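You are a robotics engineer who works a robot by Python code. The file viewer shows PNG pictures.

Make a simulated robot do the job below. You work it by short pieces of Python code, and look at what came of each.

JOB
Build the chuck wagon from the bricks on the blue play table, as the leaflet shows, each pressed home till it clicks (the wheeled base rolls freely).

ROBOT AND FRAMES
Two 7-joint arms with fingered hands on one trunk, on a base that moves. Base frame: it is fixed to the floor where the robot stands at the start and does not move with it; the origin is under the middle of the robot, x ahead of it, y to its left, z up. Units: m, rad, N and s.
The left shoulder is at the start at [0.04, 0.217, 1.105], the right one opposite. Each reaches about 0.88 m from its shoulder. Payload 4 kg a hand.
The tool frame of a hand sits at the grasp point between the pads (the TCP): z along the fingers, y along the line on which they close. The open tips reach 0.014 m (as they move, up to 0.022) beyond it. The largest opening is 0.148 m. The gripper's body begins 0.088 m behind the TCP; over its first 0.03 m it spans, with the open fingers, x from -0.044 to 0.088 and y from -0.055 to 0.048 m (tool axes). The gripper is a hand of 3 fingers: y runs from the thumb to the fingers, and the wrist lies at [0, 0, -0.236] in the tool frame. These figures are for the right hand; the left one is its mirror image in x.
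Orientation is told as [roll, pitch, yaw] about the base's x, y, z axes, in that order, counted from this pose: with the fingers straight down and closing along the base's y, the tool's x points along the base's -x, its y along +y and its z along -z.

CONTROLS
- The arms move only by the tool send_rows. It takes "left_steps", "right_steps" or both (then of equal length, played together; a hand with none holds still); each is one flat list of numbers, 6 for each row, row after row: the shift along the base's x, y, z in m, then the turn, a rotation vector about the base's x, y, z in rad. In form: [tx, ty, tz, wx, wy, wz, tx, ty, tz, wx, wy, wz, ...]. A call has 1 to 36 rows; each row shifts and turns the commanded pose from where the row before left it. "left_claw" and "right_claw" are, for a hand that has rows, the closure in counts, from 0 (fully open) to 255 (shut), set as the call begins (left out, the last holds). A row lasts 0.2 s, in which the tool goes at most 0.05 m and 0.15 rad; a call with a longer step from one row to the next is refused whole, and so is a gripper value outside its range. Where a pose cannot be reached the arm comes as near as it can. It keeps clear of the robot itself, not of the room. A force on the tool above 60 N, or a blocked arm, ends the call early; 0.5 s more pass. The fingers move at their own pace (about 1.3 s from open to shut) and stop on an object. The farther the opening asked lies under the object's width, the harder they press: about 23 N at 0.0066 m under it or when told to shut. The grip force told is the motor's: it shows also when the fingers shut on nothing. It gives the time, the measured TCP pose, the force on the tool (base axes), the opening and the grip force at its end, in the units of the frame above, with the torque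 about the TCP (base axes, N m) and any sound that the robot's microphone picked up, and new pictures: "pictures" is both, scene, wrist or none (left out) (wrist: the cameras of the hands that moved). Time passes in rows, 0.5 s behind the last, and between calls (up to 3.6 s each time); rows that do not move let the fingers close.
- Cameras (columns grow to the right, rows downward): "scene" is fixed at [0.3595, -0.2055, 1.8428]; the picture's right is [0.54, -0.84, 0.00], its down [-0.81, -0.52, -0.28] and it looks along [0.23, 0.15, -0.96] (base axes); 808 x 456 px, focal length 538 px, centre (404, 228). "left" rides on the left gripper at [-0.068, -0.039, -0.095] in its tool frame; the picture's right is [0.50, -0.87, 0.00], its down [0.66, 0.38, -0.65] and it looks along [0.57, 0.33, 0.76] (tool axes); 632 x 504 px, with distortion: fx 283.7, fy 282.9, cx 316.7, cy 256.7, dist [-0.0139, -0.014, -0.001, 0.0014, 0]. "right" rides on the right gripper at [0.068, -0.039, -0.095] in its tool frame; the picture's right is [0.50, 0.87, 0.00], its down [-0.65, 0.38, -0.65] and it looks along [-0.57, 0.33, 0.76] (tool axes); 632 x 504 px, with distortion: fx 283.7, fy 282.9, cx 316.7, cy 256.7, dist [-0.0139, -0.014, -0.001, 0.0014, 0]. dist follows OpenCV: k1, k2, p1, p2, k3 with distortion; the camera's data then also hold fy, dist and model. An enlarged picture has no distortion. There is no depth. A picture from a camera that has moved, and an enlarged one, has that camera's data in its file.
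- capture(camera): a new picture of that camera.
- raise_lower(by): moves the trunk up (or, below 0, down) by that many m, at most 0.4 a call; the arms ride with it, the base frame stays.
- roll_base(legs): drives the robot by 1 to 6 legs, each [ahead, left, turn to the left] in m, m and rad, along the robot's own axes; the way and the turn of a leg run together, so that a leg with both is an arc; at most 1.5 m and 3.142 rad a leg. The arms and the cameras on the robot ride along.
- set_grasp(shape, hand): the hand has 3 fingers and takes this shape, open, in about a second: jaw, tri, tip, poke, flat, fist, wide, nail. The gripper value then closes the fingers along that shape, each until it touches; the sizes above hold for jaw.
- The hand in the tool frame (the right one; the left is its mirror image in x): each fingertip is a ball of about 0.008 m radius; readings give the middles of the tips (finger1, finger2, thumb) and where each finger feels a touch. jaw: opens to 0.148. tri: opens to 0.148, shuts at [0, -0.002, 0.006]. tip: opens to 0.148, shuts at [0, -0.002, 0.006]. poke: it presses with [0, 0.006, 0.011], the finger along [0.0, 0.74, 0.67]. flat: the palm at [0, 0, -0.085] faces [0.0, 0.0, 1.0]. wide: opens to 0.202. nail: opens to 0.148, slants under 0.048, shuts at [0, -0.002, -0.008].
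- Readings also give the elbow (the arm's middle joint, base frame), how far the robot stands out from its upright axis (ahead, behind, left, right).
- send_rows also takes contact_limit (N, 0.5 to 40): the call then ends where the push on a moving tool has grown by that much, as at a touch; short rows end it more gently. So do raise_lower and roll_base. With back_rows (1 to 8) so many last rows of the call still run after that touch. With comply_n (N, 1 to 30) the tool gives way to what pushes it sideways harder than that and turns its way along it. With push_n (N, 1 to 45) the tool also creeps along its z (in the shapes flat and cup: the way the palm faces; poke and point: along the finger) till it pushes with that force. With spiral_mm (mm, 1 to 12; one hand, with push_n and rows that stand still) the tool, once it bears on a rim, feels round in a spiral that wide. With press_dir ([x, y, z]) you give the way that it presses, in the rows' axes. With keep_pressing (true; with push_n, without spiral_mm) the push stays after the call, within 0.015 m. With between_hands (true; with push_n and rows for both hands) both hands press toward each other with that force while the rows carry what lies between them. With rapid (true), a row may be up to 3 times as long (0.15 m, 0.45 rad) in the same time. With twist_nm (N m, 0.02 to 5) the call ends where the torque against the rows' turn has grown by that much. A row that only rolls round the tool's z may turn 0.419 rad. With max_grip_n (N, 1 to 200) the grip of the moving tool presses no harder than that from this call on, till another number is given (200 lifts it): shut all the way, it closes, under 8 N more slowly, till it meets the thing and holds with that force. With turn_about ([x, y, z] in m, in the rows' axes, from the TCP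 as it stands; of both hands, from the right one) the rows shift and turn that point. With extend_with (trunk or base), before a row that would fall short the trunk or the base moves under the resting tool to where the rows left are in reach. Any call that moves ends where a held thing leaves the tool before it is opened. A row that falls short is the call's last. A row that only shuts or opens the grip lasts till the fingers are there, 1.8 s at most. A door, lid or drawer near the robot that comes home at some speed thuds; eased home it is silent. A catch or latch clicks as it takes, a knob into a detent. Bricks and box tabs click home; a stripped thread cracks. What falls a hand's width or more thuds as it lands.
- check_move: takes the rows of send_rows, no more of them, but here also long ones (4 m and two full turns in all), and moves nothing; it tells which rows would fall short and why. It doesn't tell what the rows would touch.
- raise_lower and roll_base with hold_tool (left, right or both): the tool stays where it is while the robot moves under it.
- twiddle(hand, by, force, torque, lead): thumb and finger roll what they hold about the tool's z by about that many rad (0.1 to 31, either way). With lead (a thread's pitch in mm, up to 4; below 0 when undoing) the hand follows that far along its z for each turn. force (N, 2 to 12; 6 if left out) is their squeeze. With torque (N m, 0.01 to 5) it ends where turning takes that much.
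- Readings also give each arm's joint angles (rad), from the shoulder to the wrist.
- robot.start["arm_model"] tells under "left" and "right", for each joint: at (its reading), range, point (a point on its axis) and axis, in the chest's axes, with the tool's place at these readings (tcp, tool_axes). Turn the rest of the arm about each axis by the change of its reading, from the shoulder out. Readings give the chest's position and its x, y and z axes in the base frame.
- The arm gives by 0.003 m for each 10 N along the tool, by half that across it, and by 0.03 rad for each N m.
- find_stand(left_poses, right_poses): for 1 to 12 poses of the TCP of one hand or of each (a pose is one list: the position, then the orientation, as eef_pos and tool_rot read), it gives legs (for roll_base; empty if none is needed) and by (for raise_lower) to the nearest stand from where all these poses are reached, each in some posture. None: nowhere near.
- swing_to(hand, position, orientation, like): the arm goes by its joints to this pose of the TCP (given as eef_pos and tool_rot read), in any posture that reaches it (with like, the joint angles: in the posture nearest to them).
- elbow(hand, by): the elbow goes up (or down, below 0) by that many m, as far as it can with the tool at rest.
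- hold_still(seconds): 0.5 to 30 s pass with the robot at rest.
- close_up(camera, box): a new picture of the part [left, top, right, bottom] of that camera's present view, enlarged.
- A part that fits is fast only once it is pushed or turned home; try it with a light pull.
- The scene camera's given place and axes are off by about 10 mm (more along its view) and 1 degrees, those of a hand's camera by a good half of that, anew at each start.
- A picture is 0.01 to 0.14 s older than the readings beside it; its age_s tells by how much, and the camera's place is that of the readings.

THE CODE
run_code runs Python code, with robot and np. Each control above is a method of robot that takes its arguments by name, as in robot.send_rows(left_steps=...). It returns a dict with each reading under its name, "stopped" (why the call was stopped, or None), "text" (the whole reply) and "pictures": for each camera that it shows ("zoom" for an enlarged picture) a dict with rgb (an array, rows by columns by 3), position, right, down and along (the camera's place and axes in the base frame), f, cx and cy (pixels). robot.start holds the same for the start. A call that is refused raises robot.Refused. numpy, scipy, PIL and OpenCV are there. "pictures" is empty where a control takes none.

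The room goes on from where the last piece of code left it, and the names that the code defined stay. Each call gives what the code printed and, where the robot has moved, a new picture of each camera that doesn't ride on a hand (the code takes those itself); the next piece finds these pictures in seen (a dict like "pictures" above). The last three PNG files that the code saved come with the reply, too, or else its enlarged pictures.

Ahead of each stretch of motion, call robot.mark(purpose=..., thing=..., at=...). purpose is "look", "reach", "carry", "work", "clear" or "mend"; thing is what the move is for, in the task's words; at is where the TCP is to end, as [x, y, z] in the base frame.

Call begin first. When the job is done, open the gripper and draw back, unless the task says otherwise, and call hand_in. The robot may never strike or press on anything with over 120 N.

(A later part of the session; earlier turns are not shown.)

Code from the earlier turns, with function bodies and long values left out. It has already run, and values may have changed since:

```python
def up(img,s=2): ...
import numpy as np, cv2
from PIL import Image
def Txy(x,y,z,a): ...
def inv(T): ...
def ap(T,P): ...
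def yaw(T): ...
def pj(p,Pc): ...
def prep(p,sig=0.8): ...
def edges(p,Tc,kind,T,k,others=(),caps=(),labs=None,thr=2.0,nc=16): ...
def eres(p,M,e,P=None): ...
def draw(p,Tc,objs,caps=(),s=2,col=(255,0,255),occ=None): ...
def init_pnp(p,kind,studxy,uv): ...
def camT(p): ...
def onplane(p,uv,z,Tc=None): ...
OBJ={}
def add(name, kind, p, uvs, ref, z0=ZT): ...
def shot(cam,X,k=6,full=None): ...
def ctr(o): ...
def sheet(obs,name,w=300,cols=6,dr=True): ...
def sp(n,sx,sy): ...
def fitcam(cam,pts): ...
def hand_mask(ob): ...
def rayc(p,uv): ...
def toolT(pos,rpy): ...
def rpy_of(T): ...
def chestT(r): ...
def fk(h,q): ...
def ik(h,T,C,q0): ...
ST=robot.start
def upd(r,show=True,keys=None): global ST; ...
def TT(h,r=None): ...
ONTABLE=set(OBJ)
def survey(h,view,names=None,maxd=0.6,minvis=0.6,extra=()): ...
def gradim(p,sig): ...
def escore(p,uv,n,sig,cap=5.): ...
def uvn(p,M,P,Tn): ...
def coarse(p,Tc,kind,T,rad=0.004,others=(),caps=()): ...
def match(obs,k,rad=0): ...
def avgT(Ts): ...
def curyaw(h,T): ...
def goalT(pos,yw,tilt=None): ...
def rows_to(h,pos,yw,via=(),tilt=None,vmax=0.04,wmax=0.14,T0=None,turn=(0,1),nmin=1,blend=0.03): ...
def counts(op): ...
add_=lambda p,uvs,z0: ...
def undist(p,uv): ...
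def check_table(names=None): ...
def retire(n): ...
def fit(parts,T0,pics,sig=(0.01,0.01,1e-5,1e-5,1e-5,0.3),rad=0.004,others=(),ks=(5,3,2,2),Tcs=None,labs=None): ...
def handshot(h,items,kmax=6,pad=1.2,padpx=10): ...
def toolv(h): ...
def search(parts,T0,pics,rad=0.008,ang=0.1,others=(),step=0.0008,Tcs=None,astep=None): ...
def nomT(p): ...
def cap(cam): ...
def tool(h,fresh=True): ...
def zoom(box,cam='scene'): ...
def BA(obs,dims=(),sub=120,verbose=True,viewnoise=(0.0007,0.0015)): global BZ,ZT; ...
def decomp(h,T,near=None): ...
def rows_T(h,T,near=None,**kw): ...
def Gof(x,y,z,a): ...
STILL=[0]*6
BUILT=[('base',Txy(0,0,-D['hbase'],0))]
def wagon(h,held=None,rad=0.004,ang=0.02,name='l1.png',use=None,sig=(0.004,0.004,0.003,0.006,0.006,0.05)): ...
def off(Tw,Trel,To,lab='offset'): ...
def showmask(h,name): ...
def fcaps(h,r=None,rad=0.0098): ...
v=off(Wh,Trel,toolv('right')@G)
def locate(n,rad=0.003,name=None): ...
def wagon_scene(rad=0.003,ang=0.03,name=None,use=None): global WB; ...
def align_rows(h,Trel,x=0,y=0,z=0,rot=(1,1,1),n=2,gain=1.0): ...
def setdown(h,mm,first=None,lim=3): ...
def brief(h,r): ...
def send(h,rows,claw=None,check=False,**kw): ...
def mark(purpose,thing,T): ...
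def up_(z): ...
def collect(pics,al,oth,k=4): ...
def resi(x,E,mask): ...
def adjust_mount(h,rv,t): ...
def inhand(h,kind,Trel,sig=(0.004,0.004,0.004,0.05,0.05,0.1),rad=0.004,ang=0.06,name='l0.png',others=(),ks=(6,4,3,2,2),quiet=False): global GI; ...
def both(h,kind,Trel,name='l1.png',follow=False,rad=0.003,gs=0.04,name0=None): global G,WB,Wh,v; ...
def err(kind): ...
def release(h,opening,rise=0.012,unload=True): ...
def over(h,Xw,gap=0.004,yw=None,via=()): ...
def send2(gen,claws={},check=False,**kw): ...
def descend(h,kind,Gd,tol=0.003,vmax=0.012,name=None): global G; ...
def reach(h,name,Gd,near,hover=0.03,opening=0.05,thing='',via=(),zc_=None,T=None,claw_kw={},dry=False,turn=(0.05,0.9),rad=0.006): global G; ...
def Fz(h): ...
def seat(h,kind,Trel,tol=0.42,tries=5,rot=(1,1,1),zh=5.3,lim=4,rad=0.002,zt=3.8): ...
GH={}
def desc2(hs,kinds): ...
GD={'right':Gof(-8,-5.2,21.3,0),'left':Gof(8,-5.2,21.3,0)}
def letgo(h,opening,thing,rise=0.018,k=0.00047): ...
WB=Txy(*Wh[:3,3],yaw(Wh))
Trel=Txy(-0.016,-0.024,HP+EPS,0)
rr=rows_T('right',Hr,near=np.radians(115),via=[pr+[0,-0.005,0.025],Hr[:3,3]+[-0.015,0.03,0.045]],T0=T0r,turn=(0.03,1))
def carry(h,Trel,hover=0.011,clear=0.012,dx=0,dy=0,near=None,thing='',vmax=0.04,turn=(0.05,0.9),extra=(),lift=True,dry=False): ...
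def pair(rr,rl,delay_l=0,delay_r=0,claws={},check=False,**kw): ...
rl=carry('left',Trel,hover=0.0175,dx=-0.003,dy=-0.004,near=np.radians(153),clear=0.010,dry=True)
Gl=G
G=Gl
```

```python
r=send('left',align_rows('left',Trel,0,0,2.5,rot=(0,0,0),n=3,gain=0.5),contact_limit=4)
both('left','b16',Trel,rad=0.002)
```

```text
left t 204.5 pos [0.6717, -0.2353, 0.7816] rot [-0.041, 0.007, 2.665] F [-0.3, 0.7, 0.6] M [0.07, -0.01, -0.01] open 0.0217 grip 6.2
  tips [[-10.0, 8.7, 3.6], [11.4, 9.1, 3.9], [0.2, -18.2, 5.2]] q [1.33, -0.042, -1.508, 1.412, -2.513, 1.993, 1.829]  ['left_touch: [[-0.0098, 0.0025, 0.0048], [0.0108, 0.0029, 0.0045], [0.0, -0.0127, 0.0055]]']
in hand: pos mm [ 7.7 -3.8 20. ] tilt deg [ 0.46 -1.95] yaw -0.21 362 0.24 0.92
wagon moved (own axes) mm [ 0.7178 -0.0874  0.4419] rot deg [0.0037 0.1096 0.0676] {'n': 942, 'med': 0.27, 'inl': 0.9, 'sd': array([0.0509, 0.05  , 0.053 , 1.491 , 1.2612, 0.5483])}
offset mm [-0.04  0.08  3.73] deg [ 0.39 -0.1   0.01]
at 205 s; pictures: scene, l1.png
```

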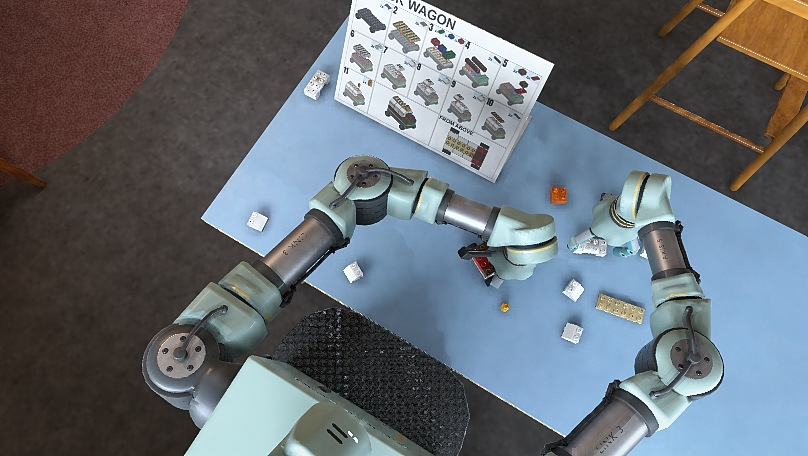

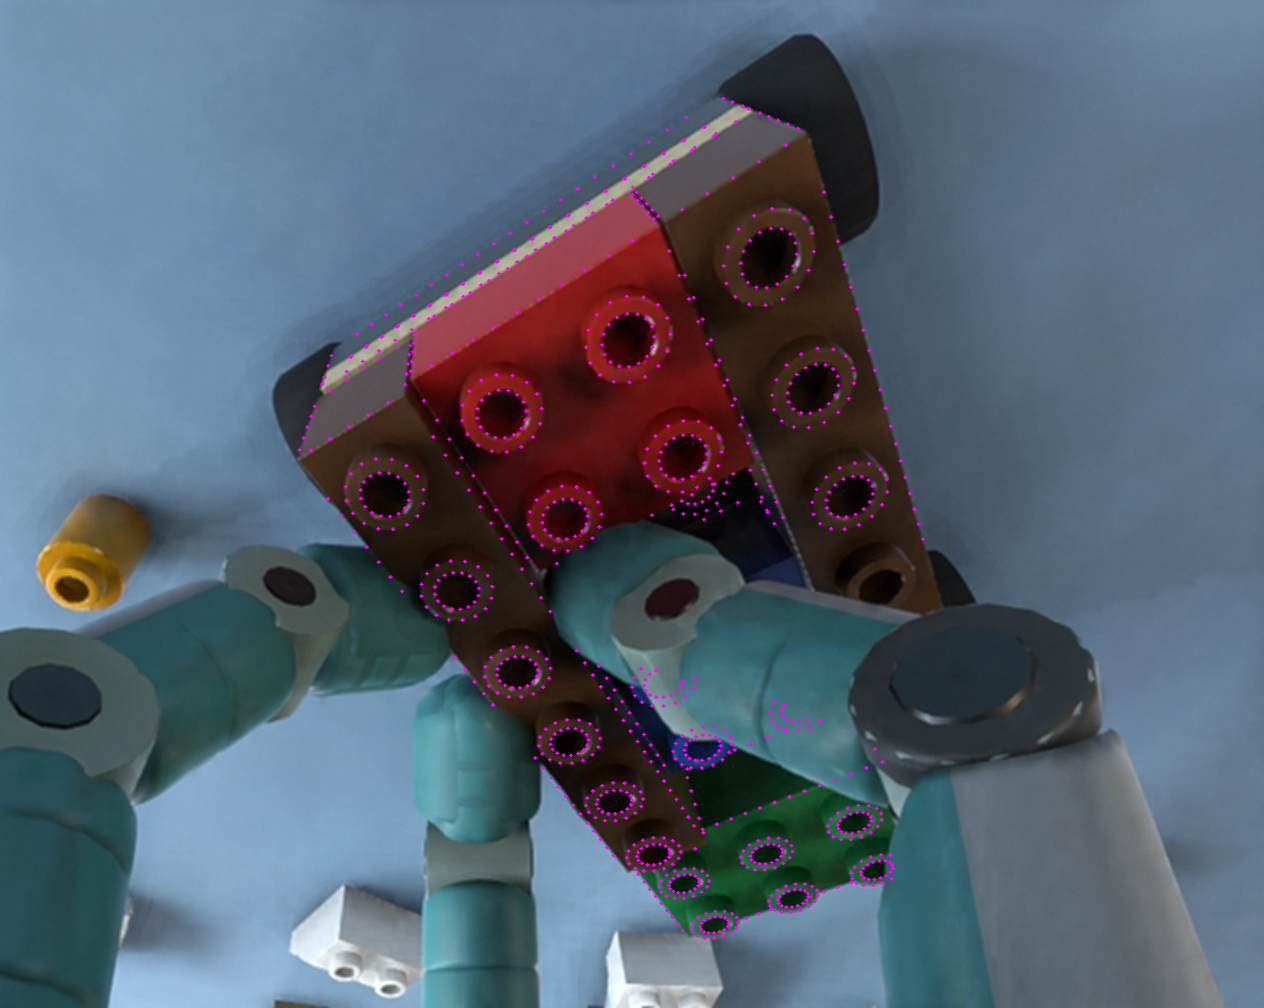

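```python
mark('work','brown 1x6 brick',WB@Trel@inv(G))
r=send('left',[STILL]*9,claw=counts(0.012),max_grip_n=22,push_n=23,press_dir=[0,0,-1])
both('left','b16',Trel,rad=0.004)
p=shot('right',ap(toolv('right')@GH['right'],[0,-0.016,0.01]),6);Image.fromarray(up(p['rgb'])).save('a.png') if isinstance(up(p['rgb']),np.ndarray) else up(p['rgb']).save('a.png')
```

```text
left t 207.5 pos [0.6717, -0.236, 0.7763] rot [-0.04, 0.014, 2.665] F [1.9, 2.5, 22.3] M [0.21, -0.09, 0.01] open 0.0222 grip 22.1
  tips [[-4.9, 9.1, 0.3], [5.9, 9.2, 1.7], [-0.2, -17.7, 4.0]] q [1.318, -0.045, -1.511, 1.398, -2.52, 1.976, 1.827]  ['left_touch: [-, -, [-0.0005, -0.0137, 0.0067]]']
in hand: pos mm [ 7.9 -3.9 17.2] tilt deg [ 0.3  -2.06] yaw -0.26 369 0.24 0.91
wagon moved (own axes) mm [ 0.6564 -0.3246  0.3116] rot deg [ 0.0246  0.101  -0.0742] {'n': 920, 'med': 0.29, 'inl': 0.9, 'sd': array([0.0504, 0.0509, 0.0498, 1.5058, 1.2689, 0.5543])}
offset mm [0.06 0.06 0.45] deg [ 0.24 -0.59  0.06]
at 208 s; pictures: scene, l1.png, a.png
```

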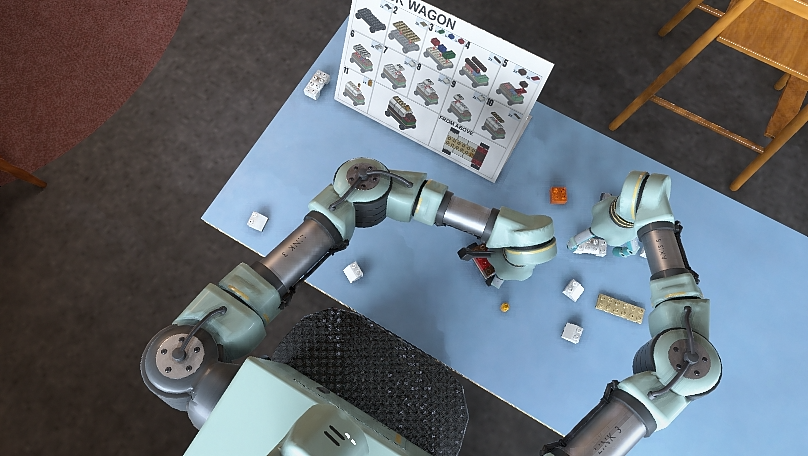

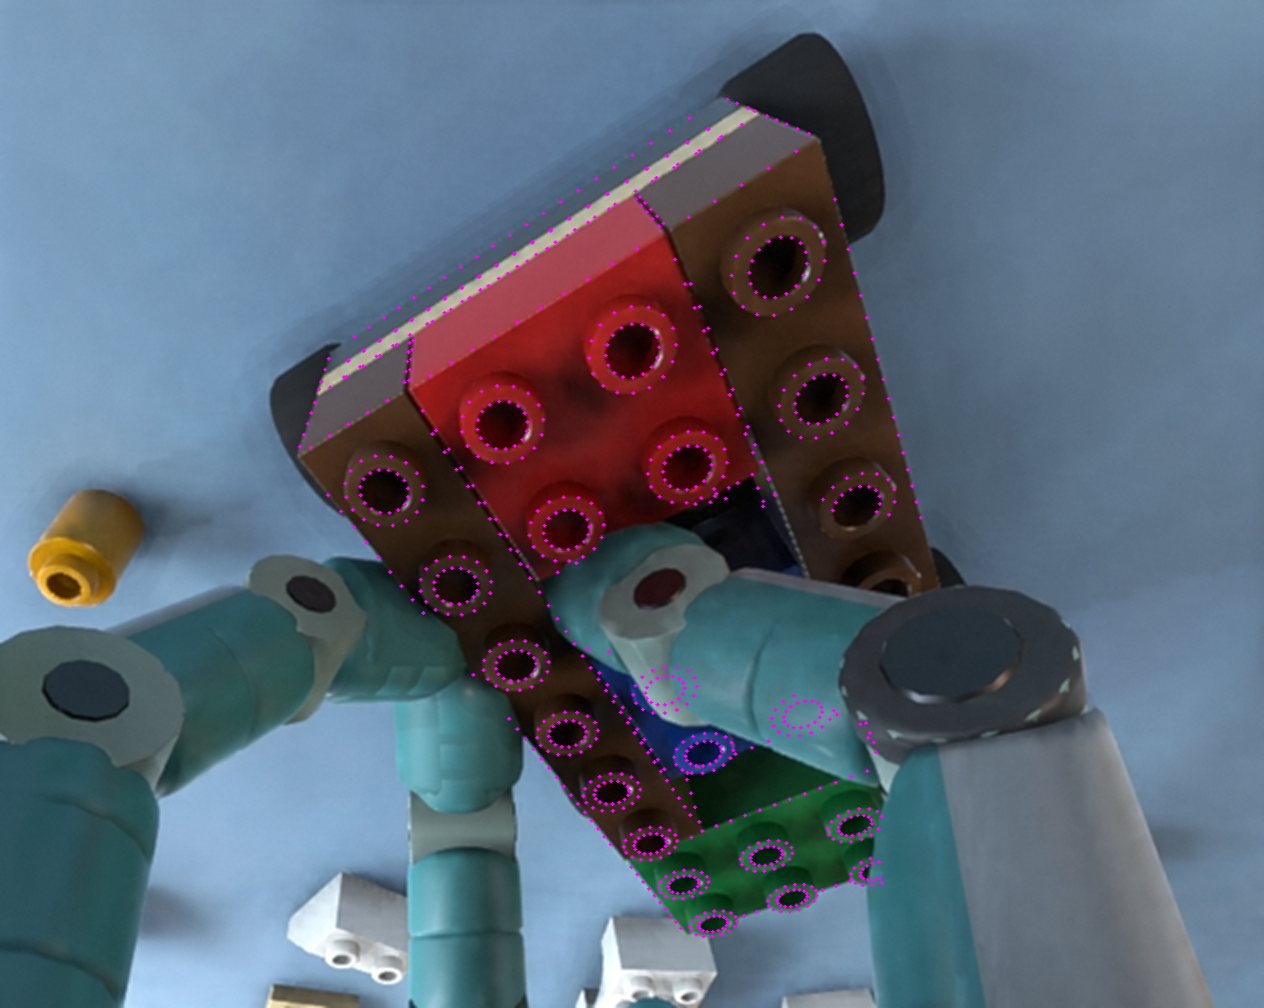

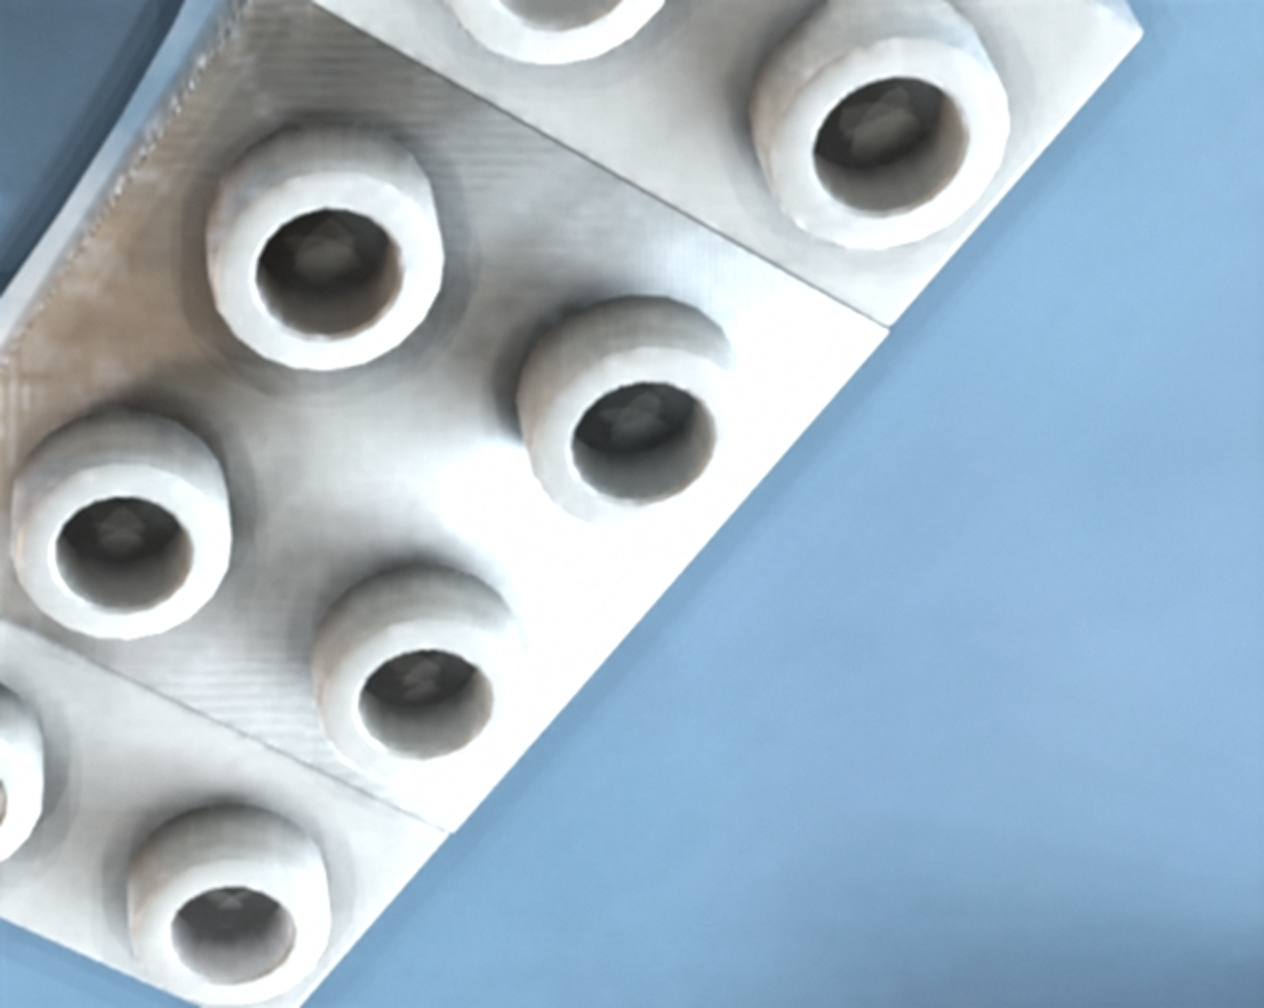

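```python
w=WB[:3,1]*np.radians(0.7)
r=send('left',[np.r_[0,0,0,w]]*3+[STILL]*3,push_n=29,press_dir=[0,0,-1])
both('left','b16',Trel,rad=0.003)
```

```text
left t 208.9 pos [0.6721, -0.236, 0.7759] rot [-0.043, -0.013, 2.666] F [1.8, 2.3, 28.4] M [0.27, -0.15, -0.01] open 0.0225 grip 21.9
  tips [[-4.9, 9.1, 0.3], [5.9, 9.2, 1.7], [-0.2, -17.7, 4.0]] q [1.325, -0.059, -1.518, 1.358, -2.501, 1.986, 1.799]  ['left_touch: [-, -, [-0.0002, -0.0137, 0.0072]]', 'heard: click']
in hand: pos mm [ 8.  -3.6 16.9] tilt deg [-0.76 -1.97] yaw -0.33 364 0.25 0.88
wagon moved (own axes) mm [ 0.187  -0.1457 -0.7442] rot deg [0.0295 0.0837 0.1012] {'n': 914, 'med': 0.28, 'inl': 0.91, 'sd': array([0.0497, 0.0506, 0.0501, 1.5297, 1.3067, 0.5382])}
offset mm [0.03 0.07 0.14] deg [ 0.49 -0.15  0.07]
at 209 s; pictures: scene, l1.png
```

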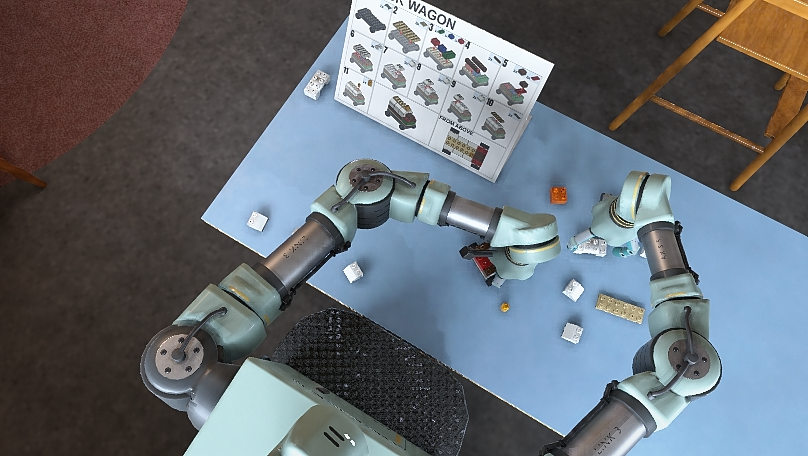

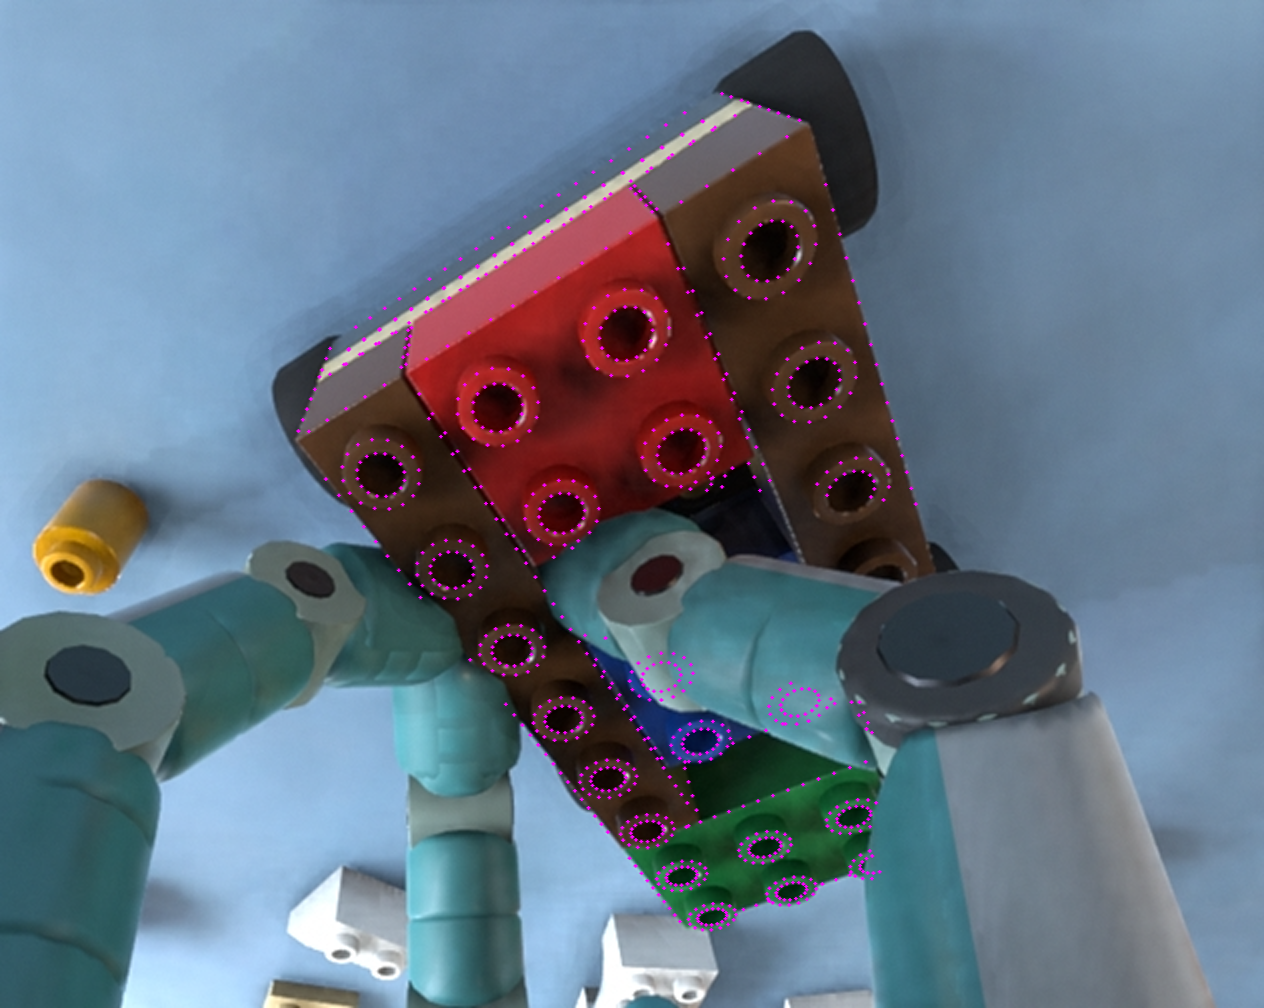

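```python
BUILT.append(('b16',Trel));ONTABLE.discard('wB')
r=letgo('left',0.034,'brown 1x6 brick',rise=0.026)
Wh=wagon('left',rad=0.005);WB=Txy(*Wh[:3,3],yaw(Wh))
cap('right');GH['right']=inhand('right','arch',GH['right'],rad=0.002,name=None)
Ta1=toolv('right')@inhand('right','arch',inv(toolv('right'))@OBJ['a1']['T'],rad=0.004,name='l0.png');print(Ta1[:3,3],np.degrees(yaw(Ta1)),OBJ['a1']['T'][:3,3])
GD['right']=Gof(0,22.5,21.3,0)
Tp=toolv('right')@GH['right'];Tp=Txy(*Tp[:3,3],yaw(Tp));Tg=Tp@inv(GD['right'])
print('thumb in a1 frame',ap(inv(Ta1)@Tg,[0,-0.050,0.006])*1000)
for k in range(2):
    print(k,np.degrees(decomp('left',OBJ['redp']['T']@Txy(0,0,0,k*np.pi)@inv(Gof(0,23.2,16.6,0)),np.radians(74))[1]))
```

```text
left t 209.7 pos [0.6719, -0.2354, 0.7759] rot [-0.039, -0.021, 2.664] F [0.6, 2.0, 3.3] M [0.05, -0.03, -0.03] open 0.0219 grip 22.1
  tips [[-4.9, 9.1, 0.3], [5.9, 9.2, 1.7], [-0.2, -17.7, 4.0]] q [1.328, -0.058, -1.518, 1.367, -2.492, 1.991, 1.801]  ['left_touch: [-, -, [-0.0003, -0.0124, 0.0044]]']
left t 210.8 pos [0.6712, -0.2354, 0.801] rot [-0.036, -0.022, 2.663] F [0.4, -0.5, -1.0] M [0.01, -0.02, 0.0] open 0.0339 grip 0.0
  tips [[-18.7, 12.4, 5.6], [18.8, 12.2, 5.3], [0.2, -23.8, 5.3]] q [1.374, -0.052, -1.503, 1.388, -2.464, 2.026, 1.798]  []
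wagon moved (own axes) mm [-0.885   0.1719  0.3558] rot deg [0.0384 0.083  0.0156] {'n': 1377, 'med': 0.32, 'inl': 0.9, 'sd': array([0.0397, 0.0471, 0.0518, 1.4354, 1.0752, 0.4656])}
in hand: pos mm [-0.7 12.7 52.6] tilt deg [ 0.16 -0.09] yaw -0.03 438 0.24 0.93
in hand: pos mm [ 43.8 -74.   53. ] tilt deg [-0.05 -0.13] yaw -15.44 214 0.32 0.86
[ 0.92   -0.3743  0.7199] -49.3289557939376 [ 0.9196 -0.3752  0.7188]
thumb in a1 frame [-46.6794  -1.7676  15.4436]
0 74.28080213879903
1 -105.71919786120097
at 211 s; pictures: scene, l1.png, l0.png
```

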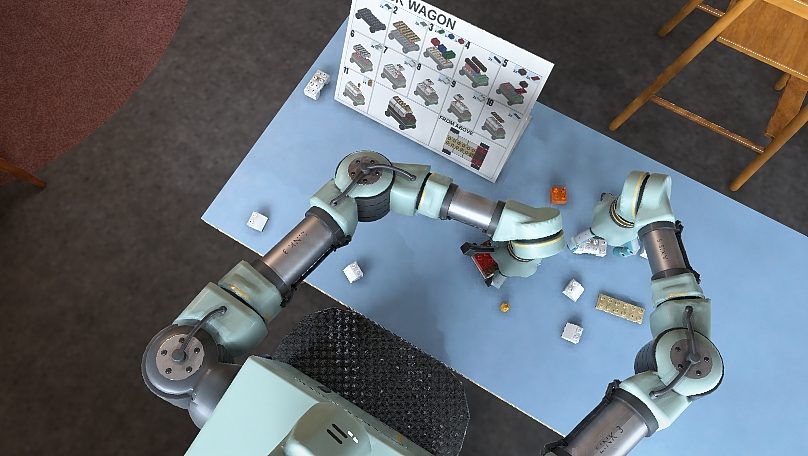

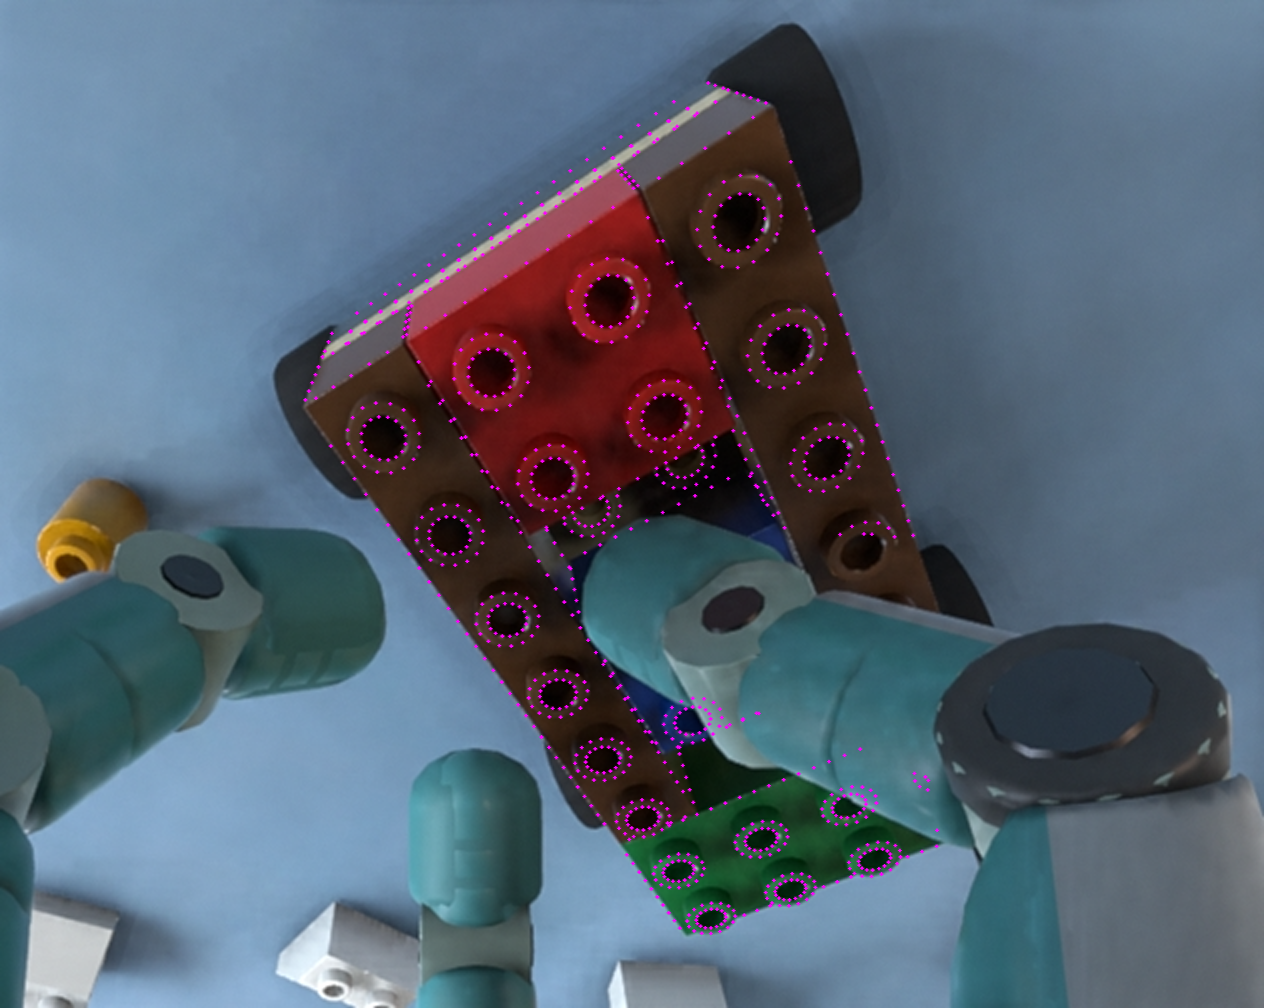

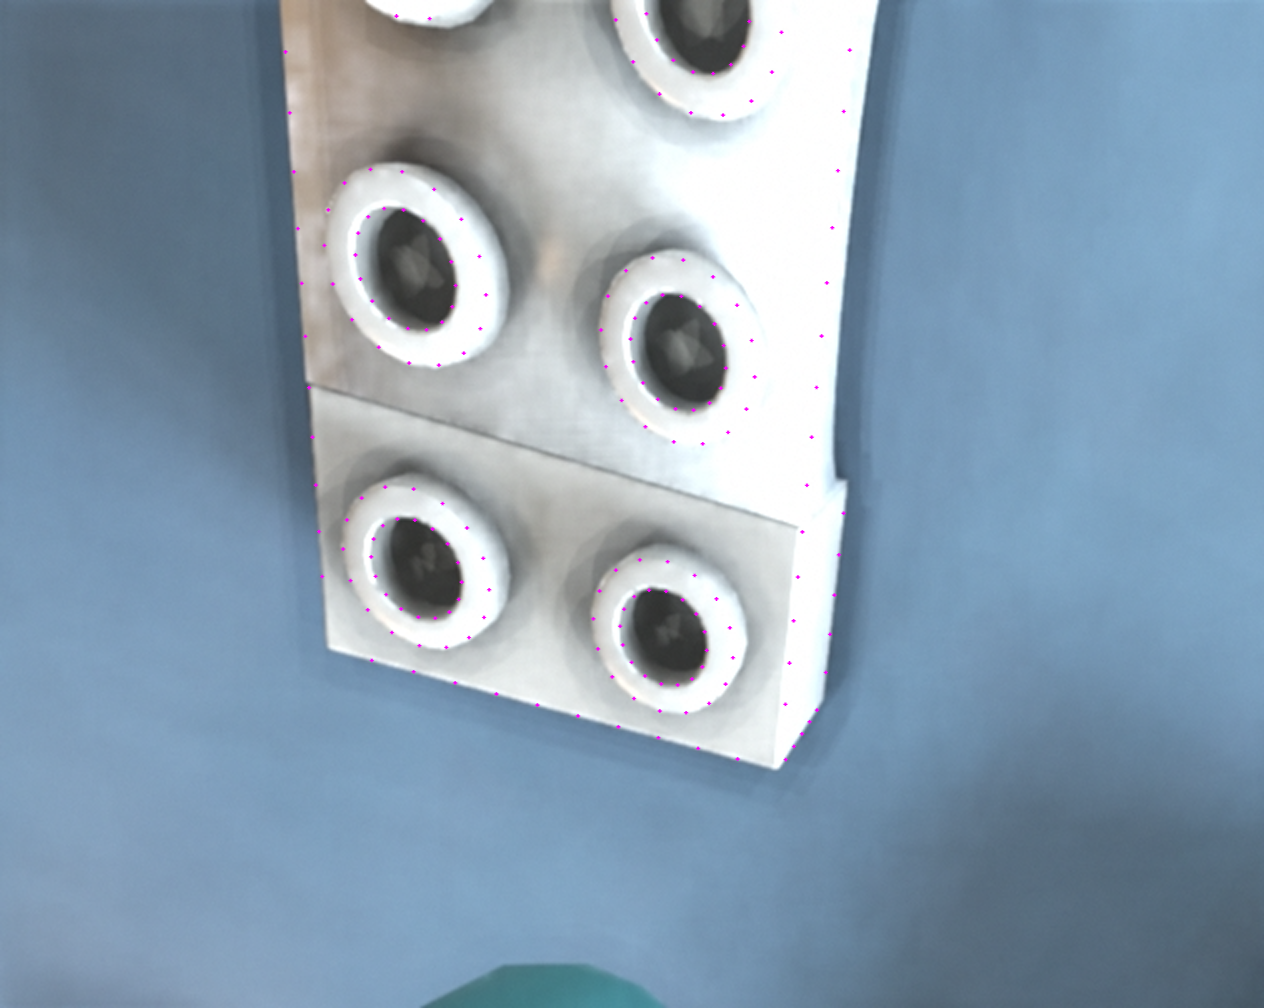

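```python
GD['left']=Gof(0.2,23.2,16.6,0)
Tl=OBJ['redp']['T']@inv(GD['left']);Hl=Tl.copy();Hl[2,3]+=0.028;p0=toolv('left')[:3,3]
rl=rows_T('left',Hl,near=np.radians(74),via=[p0+[0,0.004,0.022],p0+[0.003,0.08,0.024],Hl[:3,3]+[0,-0.04,0.03]],T0=toolv('left'),turn=(0.05,0.95))
rr=rows_T('right',Tg,vmax=0.008,T0=toolv('right'))
mark('reach','red 2x4 plate',Tl)
r=pair(rr,rl,claws={'left':counts(0.088)})
GH['right']=inhand('right','arch',inv(toolv('right'))@Tp,name='l1.png')
G=inhand('left','p24',inv(toolv('left'))@OBJ['redp']['T'],rad=0.006)
```

```text
rows 5 14 least distance 0.218
right t 214.9 pos [0.8437, -0.36, 0.7422] rot [0.007, -0.002, 2.012] F [-0.8, -0.2, -0.3] M [0.0, -0.01, -0.01] open 0.0837 grip 0.1
  tips [[43.5, 25.2, 6.1], [-42.0, 24.2, 5.3], [0.7, -49.9, 5.9]] q [1.421, 0.408, -1.712, 0.915, -2.03, 1.587, -0.347]  []
left t 214.9 pos [0.6831, 0.0798, 0.7633] rot [0.006, -0.007, 1.295] F [-0.4, 0.0, 0.7] M [0.01, 0.0, -0.01] open 0.0875 grip 0.1
  tips [[-43.8, 25.5, 5.9], [44.8, 25.7, 6.3], [0.0, -53.0, 6.0]] q [1.461, 0.724, -1.738, 1.749, -2.187, 1.618, 0.237]  []
in hand: pos mm [ 0.9 22.7 21.3] tilt deg [0.17 0.45] yaw -0.07 457 0.32 0.89
in hand: pos mm [-0.9 23.  43.2] tilt deg [-0.25  0.4 ] yaw -0.08 478 0.24 0.95
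at 215 s; pictures: scene, l1.png, l0.png
```

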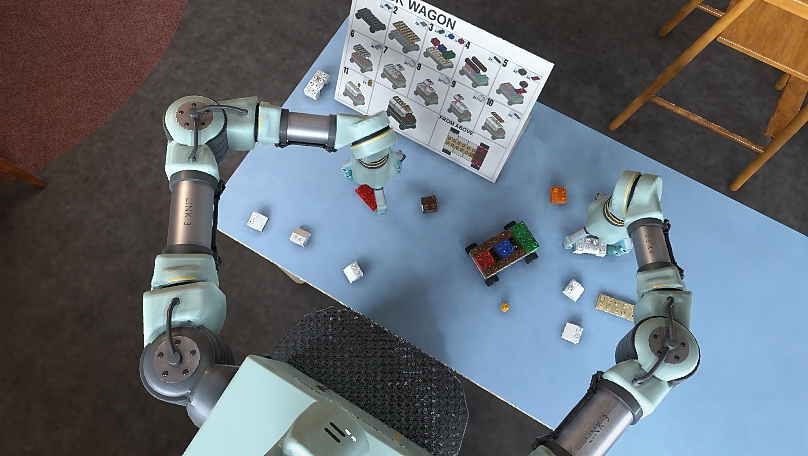

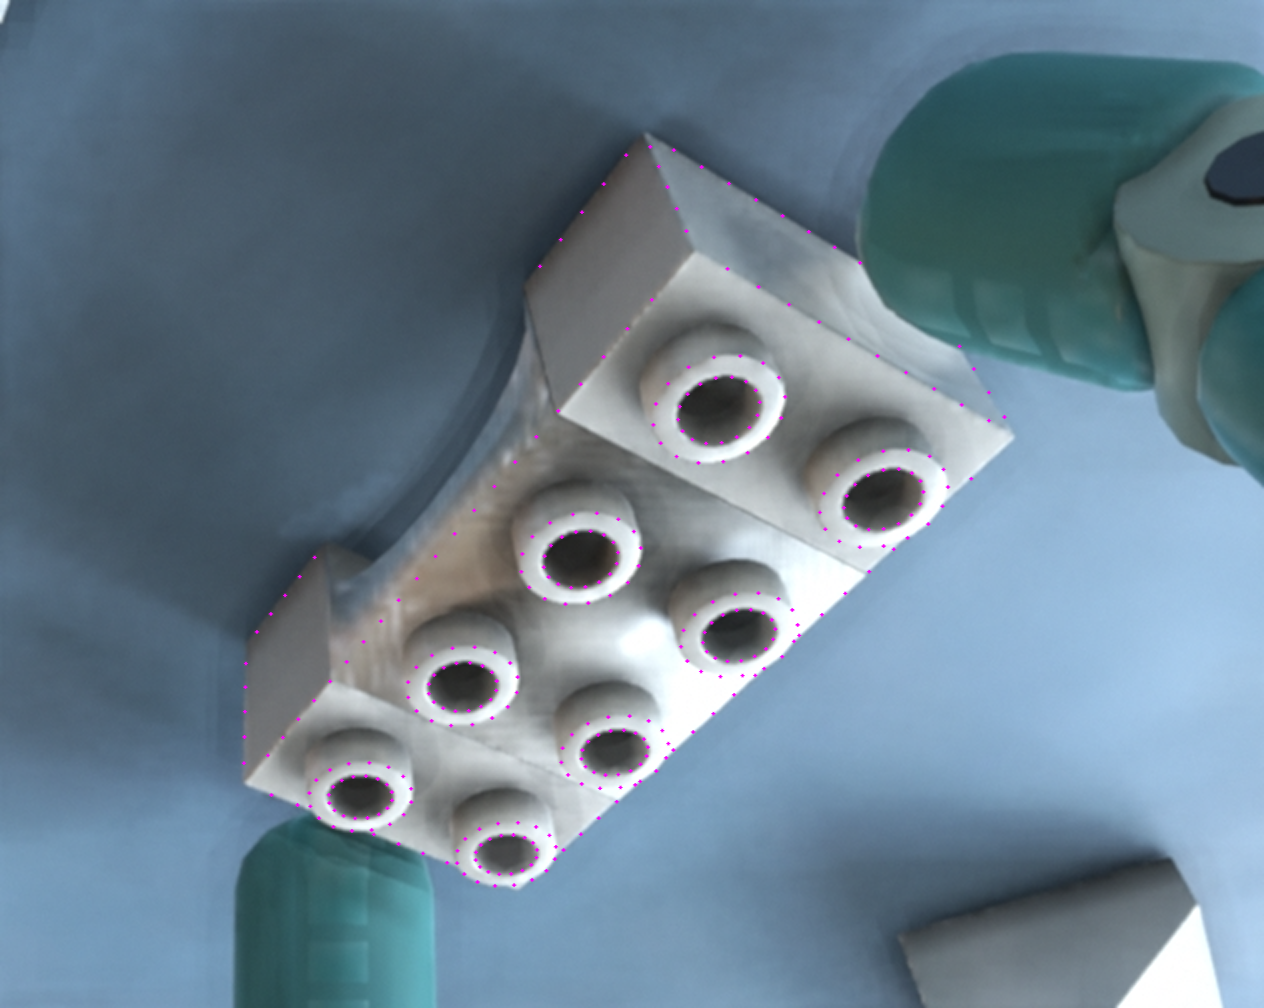

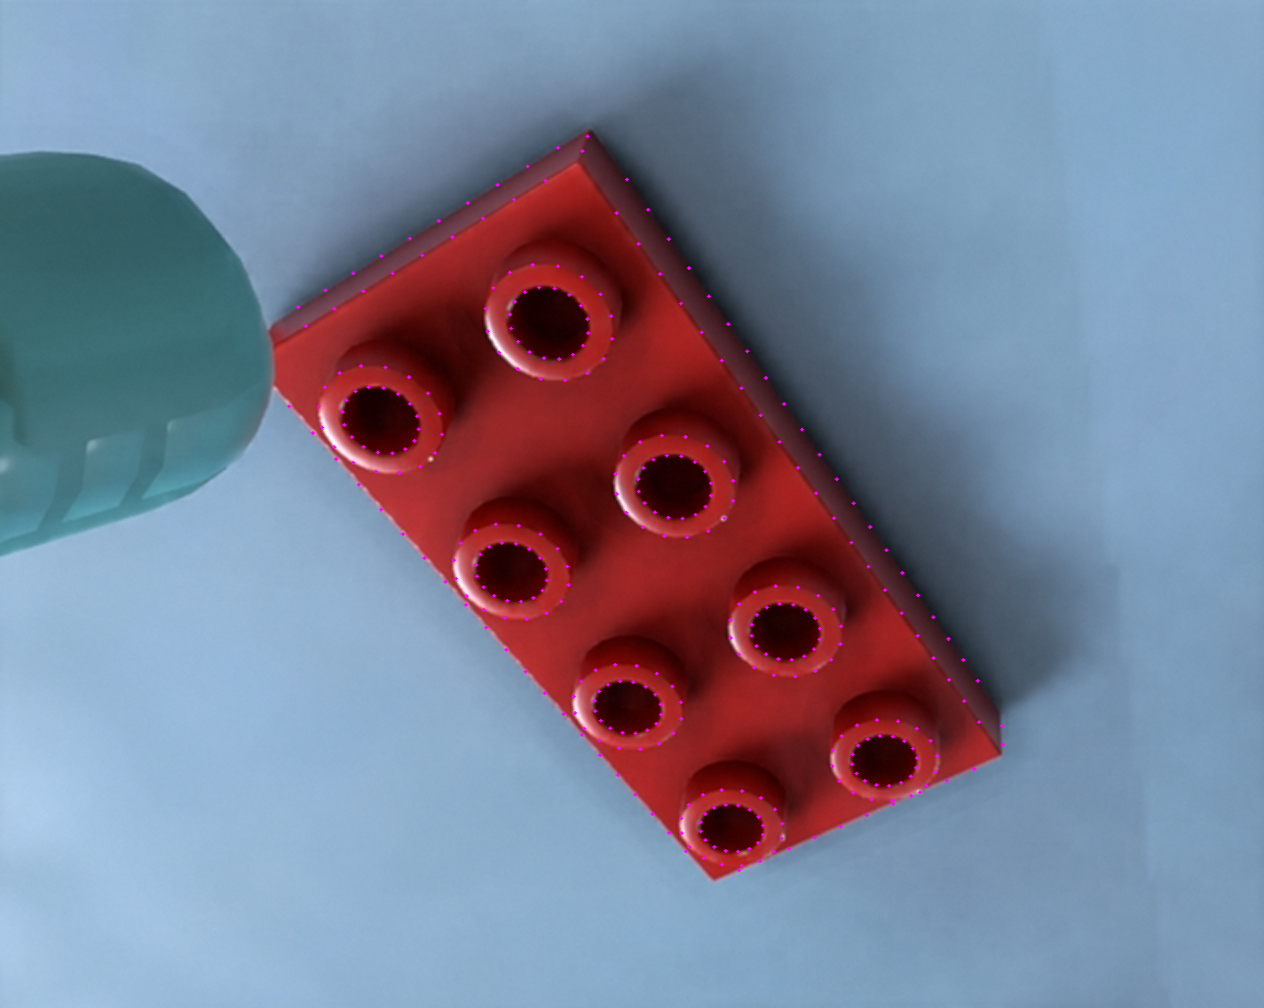

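```python
Tp=toolv('left')@G;Tp=Txy(*Tp[:3,3],yaw(Tp))
rl=rows_T('left',Tp@inv(GD['left']),vmax=0.009,T0=toolv('left'),nmin=4)
r=pair(np.zeros((1,6)),rl,claws={'right':counts(0.060)},max_grip_n=9)
GH['right']=inhand('right','arch',GH['right']@Txy(0,0.004,0.001,0),rad=0.006,name='l1.png')
G=inhand('left','p24',inv(toolv('left'))@Tp,rad=0.003)
```

```text
rows 1 4 least distance 0.468
right t 217.2 pos [0.8436, -0.3601, 0.7404] rot [0.009, -0.002, 2.012] F [0.1, 0.3, 1.6] M [0.0, 0.03, -0.01] open 0.0636 grip 0.0
  tips [[38.1, 20.7, 6.8], [-37.5, 20.7, 6.8], [0.2, -37.8, 5.2]] q [1.421, 0.408, -1.712, 0.913, -2.03, 1.588, -0.347]  ['right_touch: [[0.0318, 0.021, 0.0071], [-0.0321, 0.0207, 0.0072], -]']
left t 217.2 pos [0.6835, 0.0809, 0.7359] rot [-0.004, 0.001, 1.296] F [0.5, 1.2, -0.2] M [0.02, 0.02, 0.0] open 0.0875 grip 0.2
  tips [[-43.8, 25.5, 5.9], [44.8, 25.7, 6.3], [0.0, -53.0, 6.0]] q [1.405, 0.721, -1.74, 1.721, -2.208, 1.564, 0.246]  []
in hand: pos mm [-0.2 20.2 21.8] tilt deg [0.16 0.5 ] yaw -1.21 436 0.27 0.91
in hand: pos mm [ 0.1 23.1 16.5] tilt deg [ 0.09 -0.  ] yaw -0.06 475 0.29 0.91
at 217 s; pictures: scene, l1.png, l0.png
```

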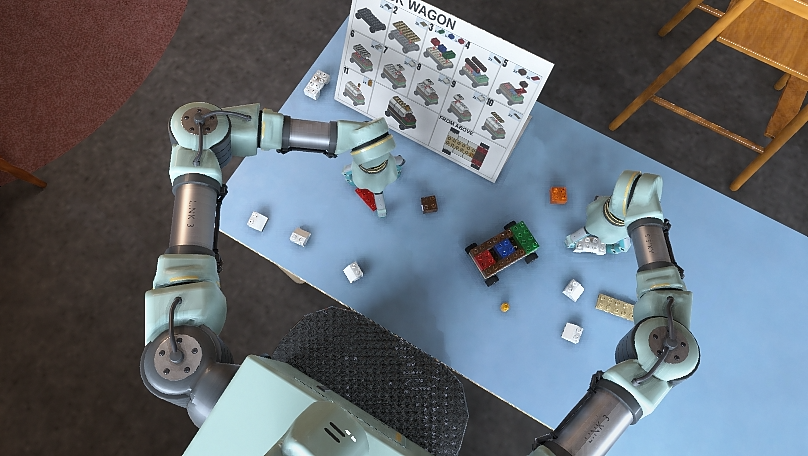

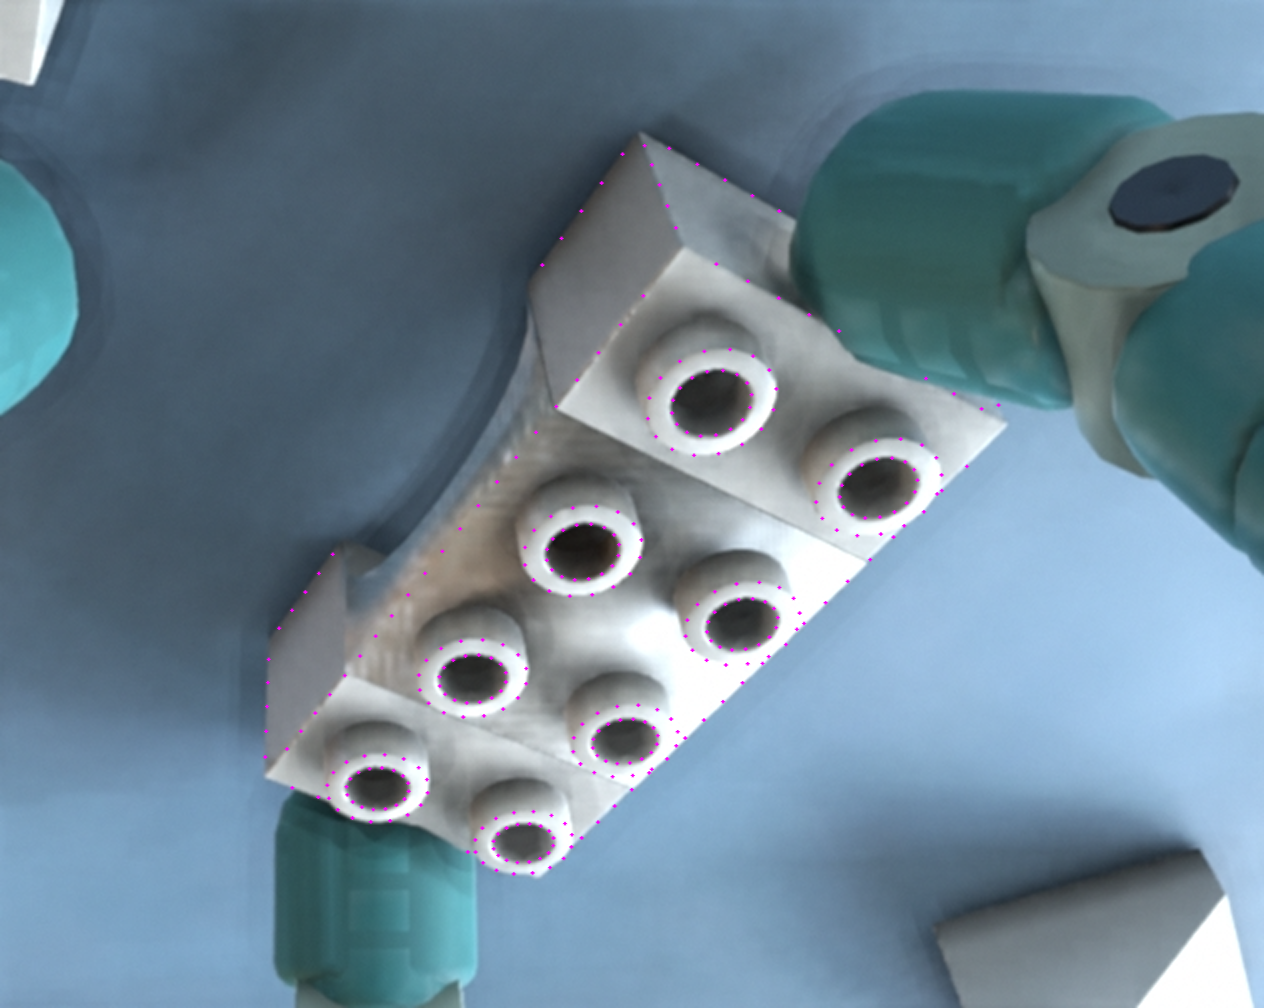

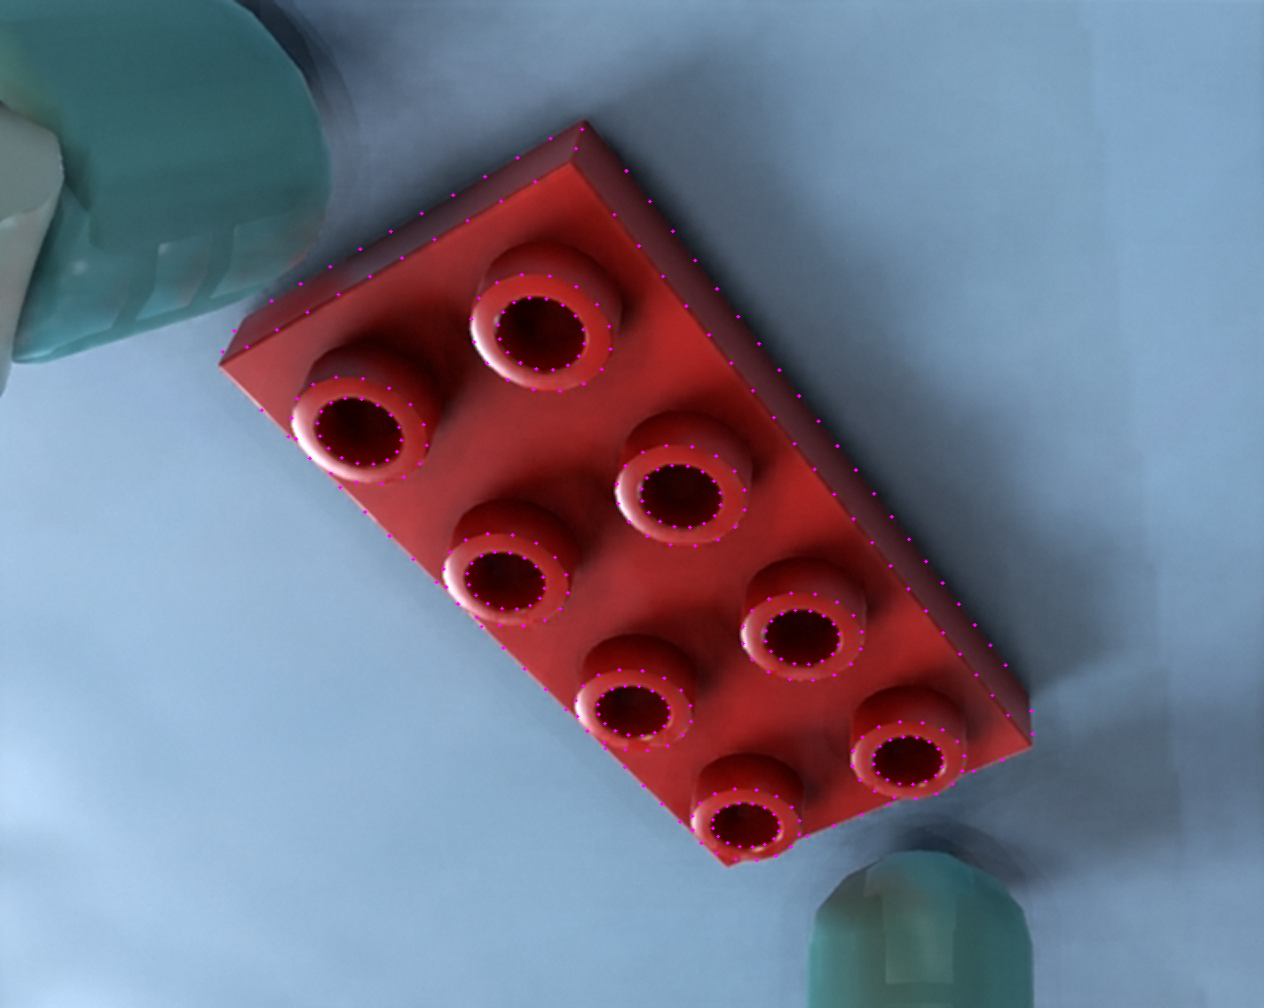

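```python
r=send('left',[STILL]*3,push_n=4,press_dir=[0,0,-1])
r=send('left',[STILL]*5,claw=counts(0.05),push_n=4,press_dir=[0,0,-1],max_grip_n=5)
G=inhand('left','p24',G,rad=0.004)
brief('right',ST)
```

```text
left t 218.5 pos [0.6839, 0.0806, 0.7353] rot [0.0, 0.002, 1.295] F [-1.0, -0.7, 5.4] M [-0.01, 0.12, -0.05] open 0.0876 grip 0.1
  tips [[-45.0, 26.0, 6.7], [44.8, 25.7, 6.3], [0.0, -53.0, 6.0]] q [1.401, 0.717, -1.738, 1.712, -2.204, 1.562, 0.243]  ['left_touch: [[-0.046, 0.026, 0.0148], [0.0468, 0.0259, 0.0154], -]']
left t 224.4 pos [0.684, 0.0808, 0.7355] rot [0.0, 0.0, 1.295] F [-1.3, 0.4, 3.6] M [0.03, 0.08, 0.0] open 0.0592 grip 6.0
  tips [[-37.4, 19.9, 6.8], [35.9, 18.9, 6.1], [-0.1, -33.0, 5.2]] q [1.403, 0.717, -1.74, 1.716, -2.206, 1.564, 0.244]  ['left_touch: [[-0.0323, 0.0199, 0.0096], [0.0312, 0.0189, 0.0097], -]']
in hand: pos mm [-0.5 21.6 15.8] tilt deg [0.06 0.14] yaw 0.1 455 0.29 0.9
right t 224.4 pos [0.8431, -0.3602, 0.7404] rot [0.007, -0.002, 2.012] F [0.2, -0.6, 0.9] M [0.0, -0.03, -0.01] open 0.0628 grip 0.0
  tips [[36.5, 20.2, 6.5], [-36.3, 20.0, 6.1], [0.2, -37.8, 5.2]] q [1.419, 0.407, -1.712, 0.908, -2.03, 1.587, -0.353]  ['right_touch: [[0.0319, 0.0199, 0.0059], [-0.0323, 0.0201, 0.0064], -]']
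at 225 s; pictures: scene, l0.png
```

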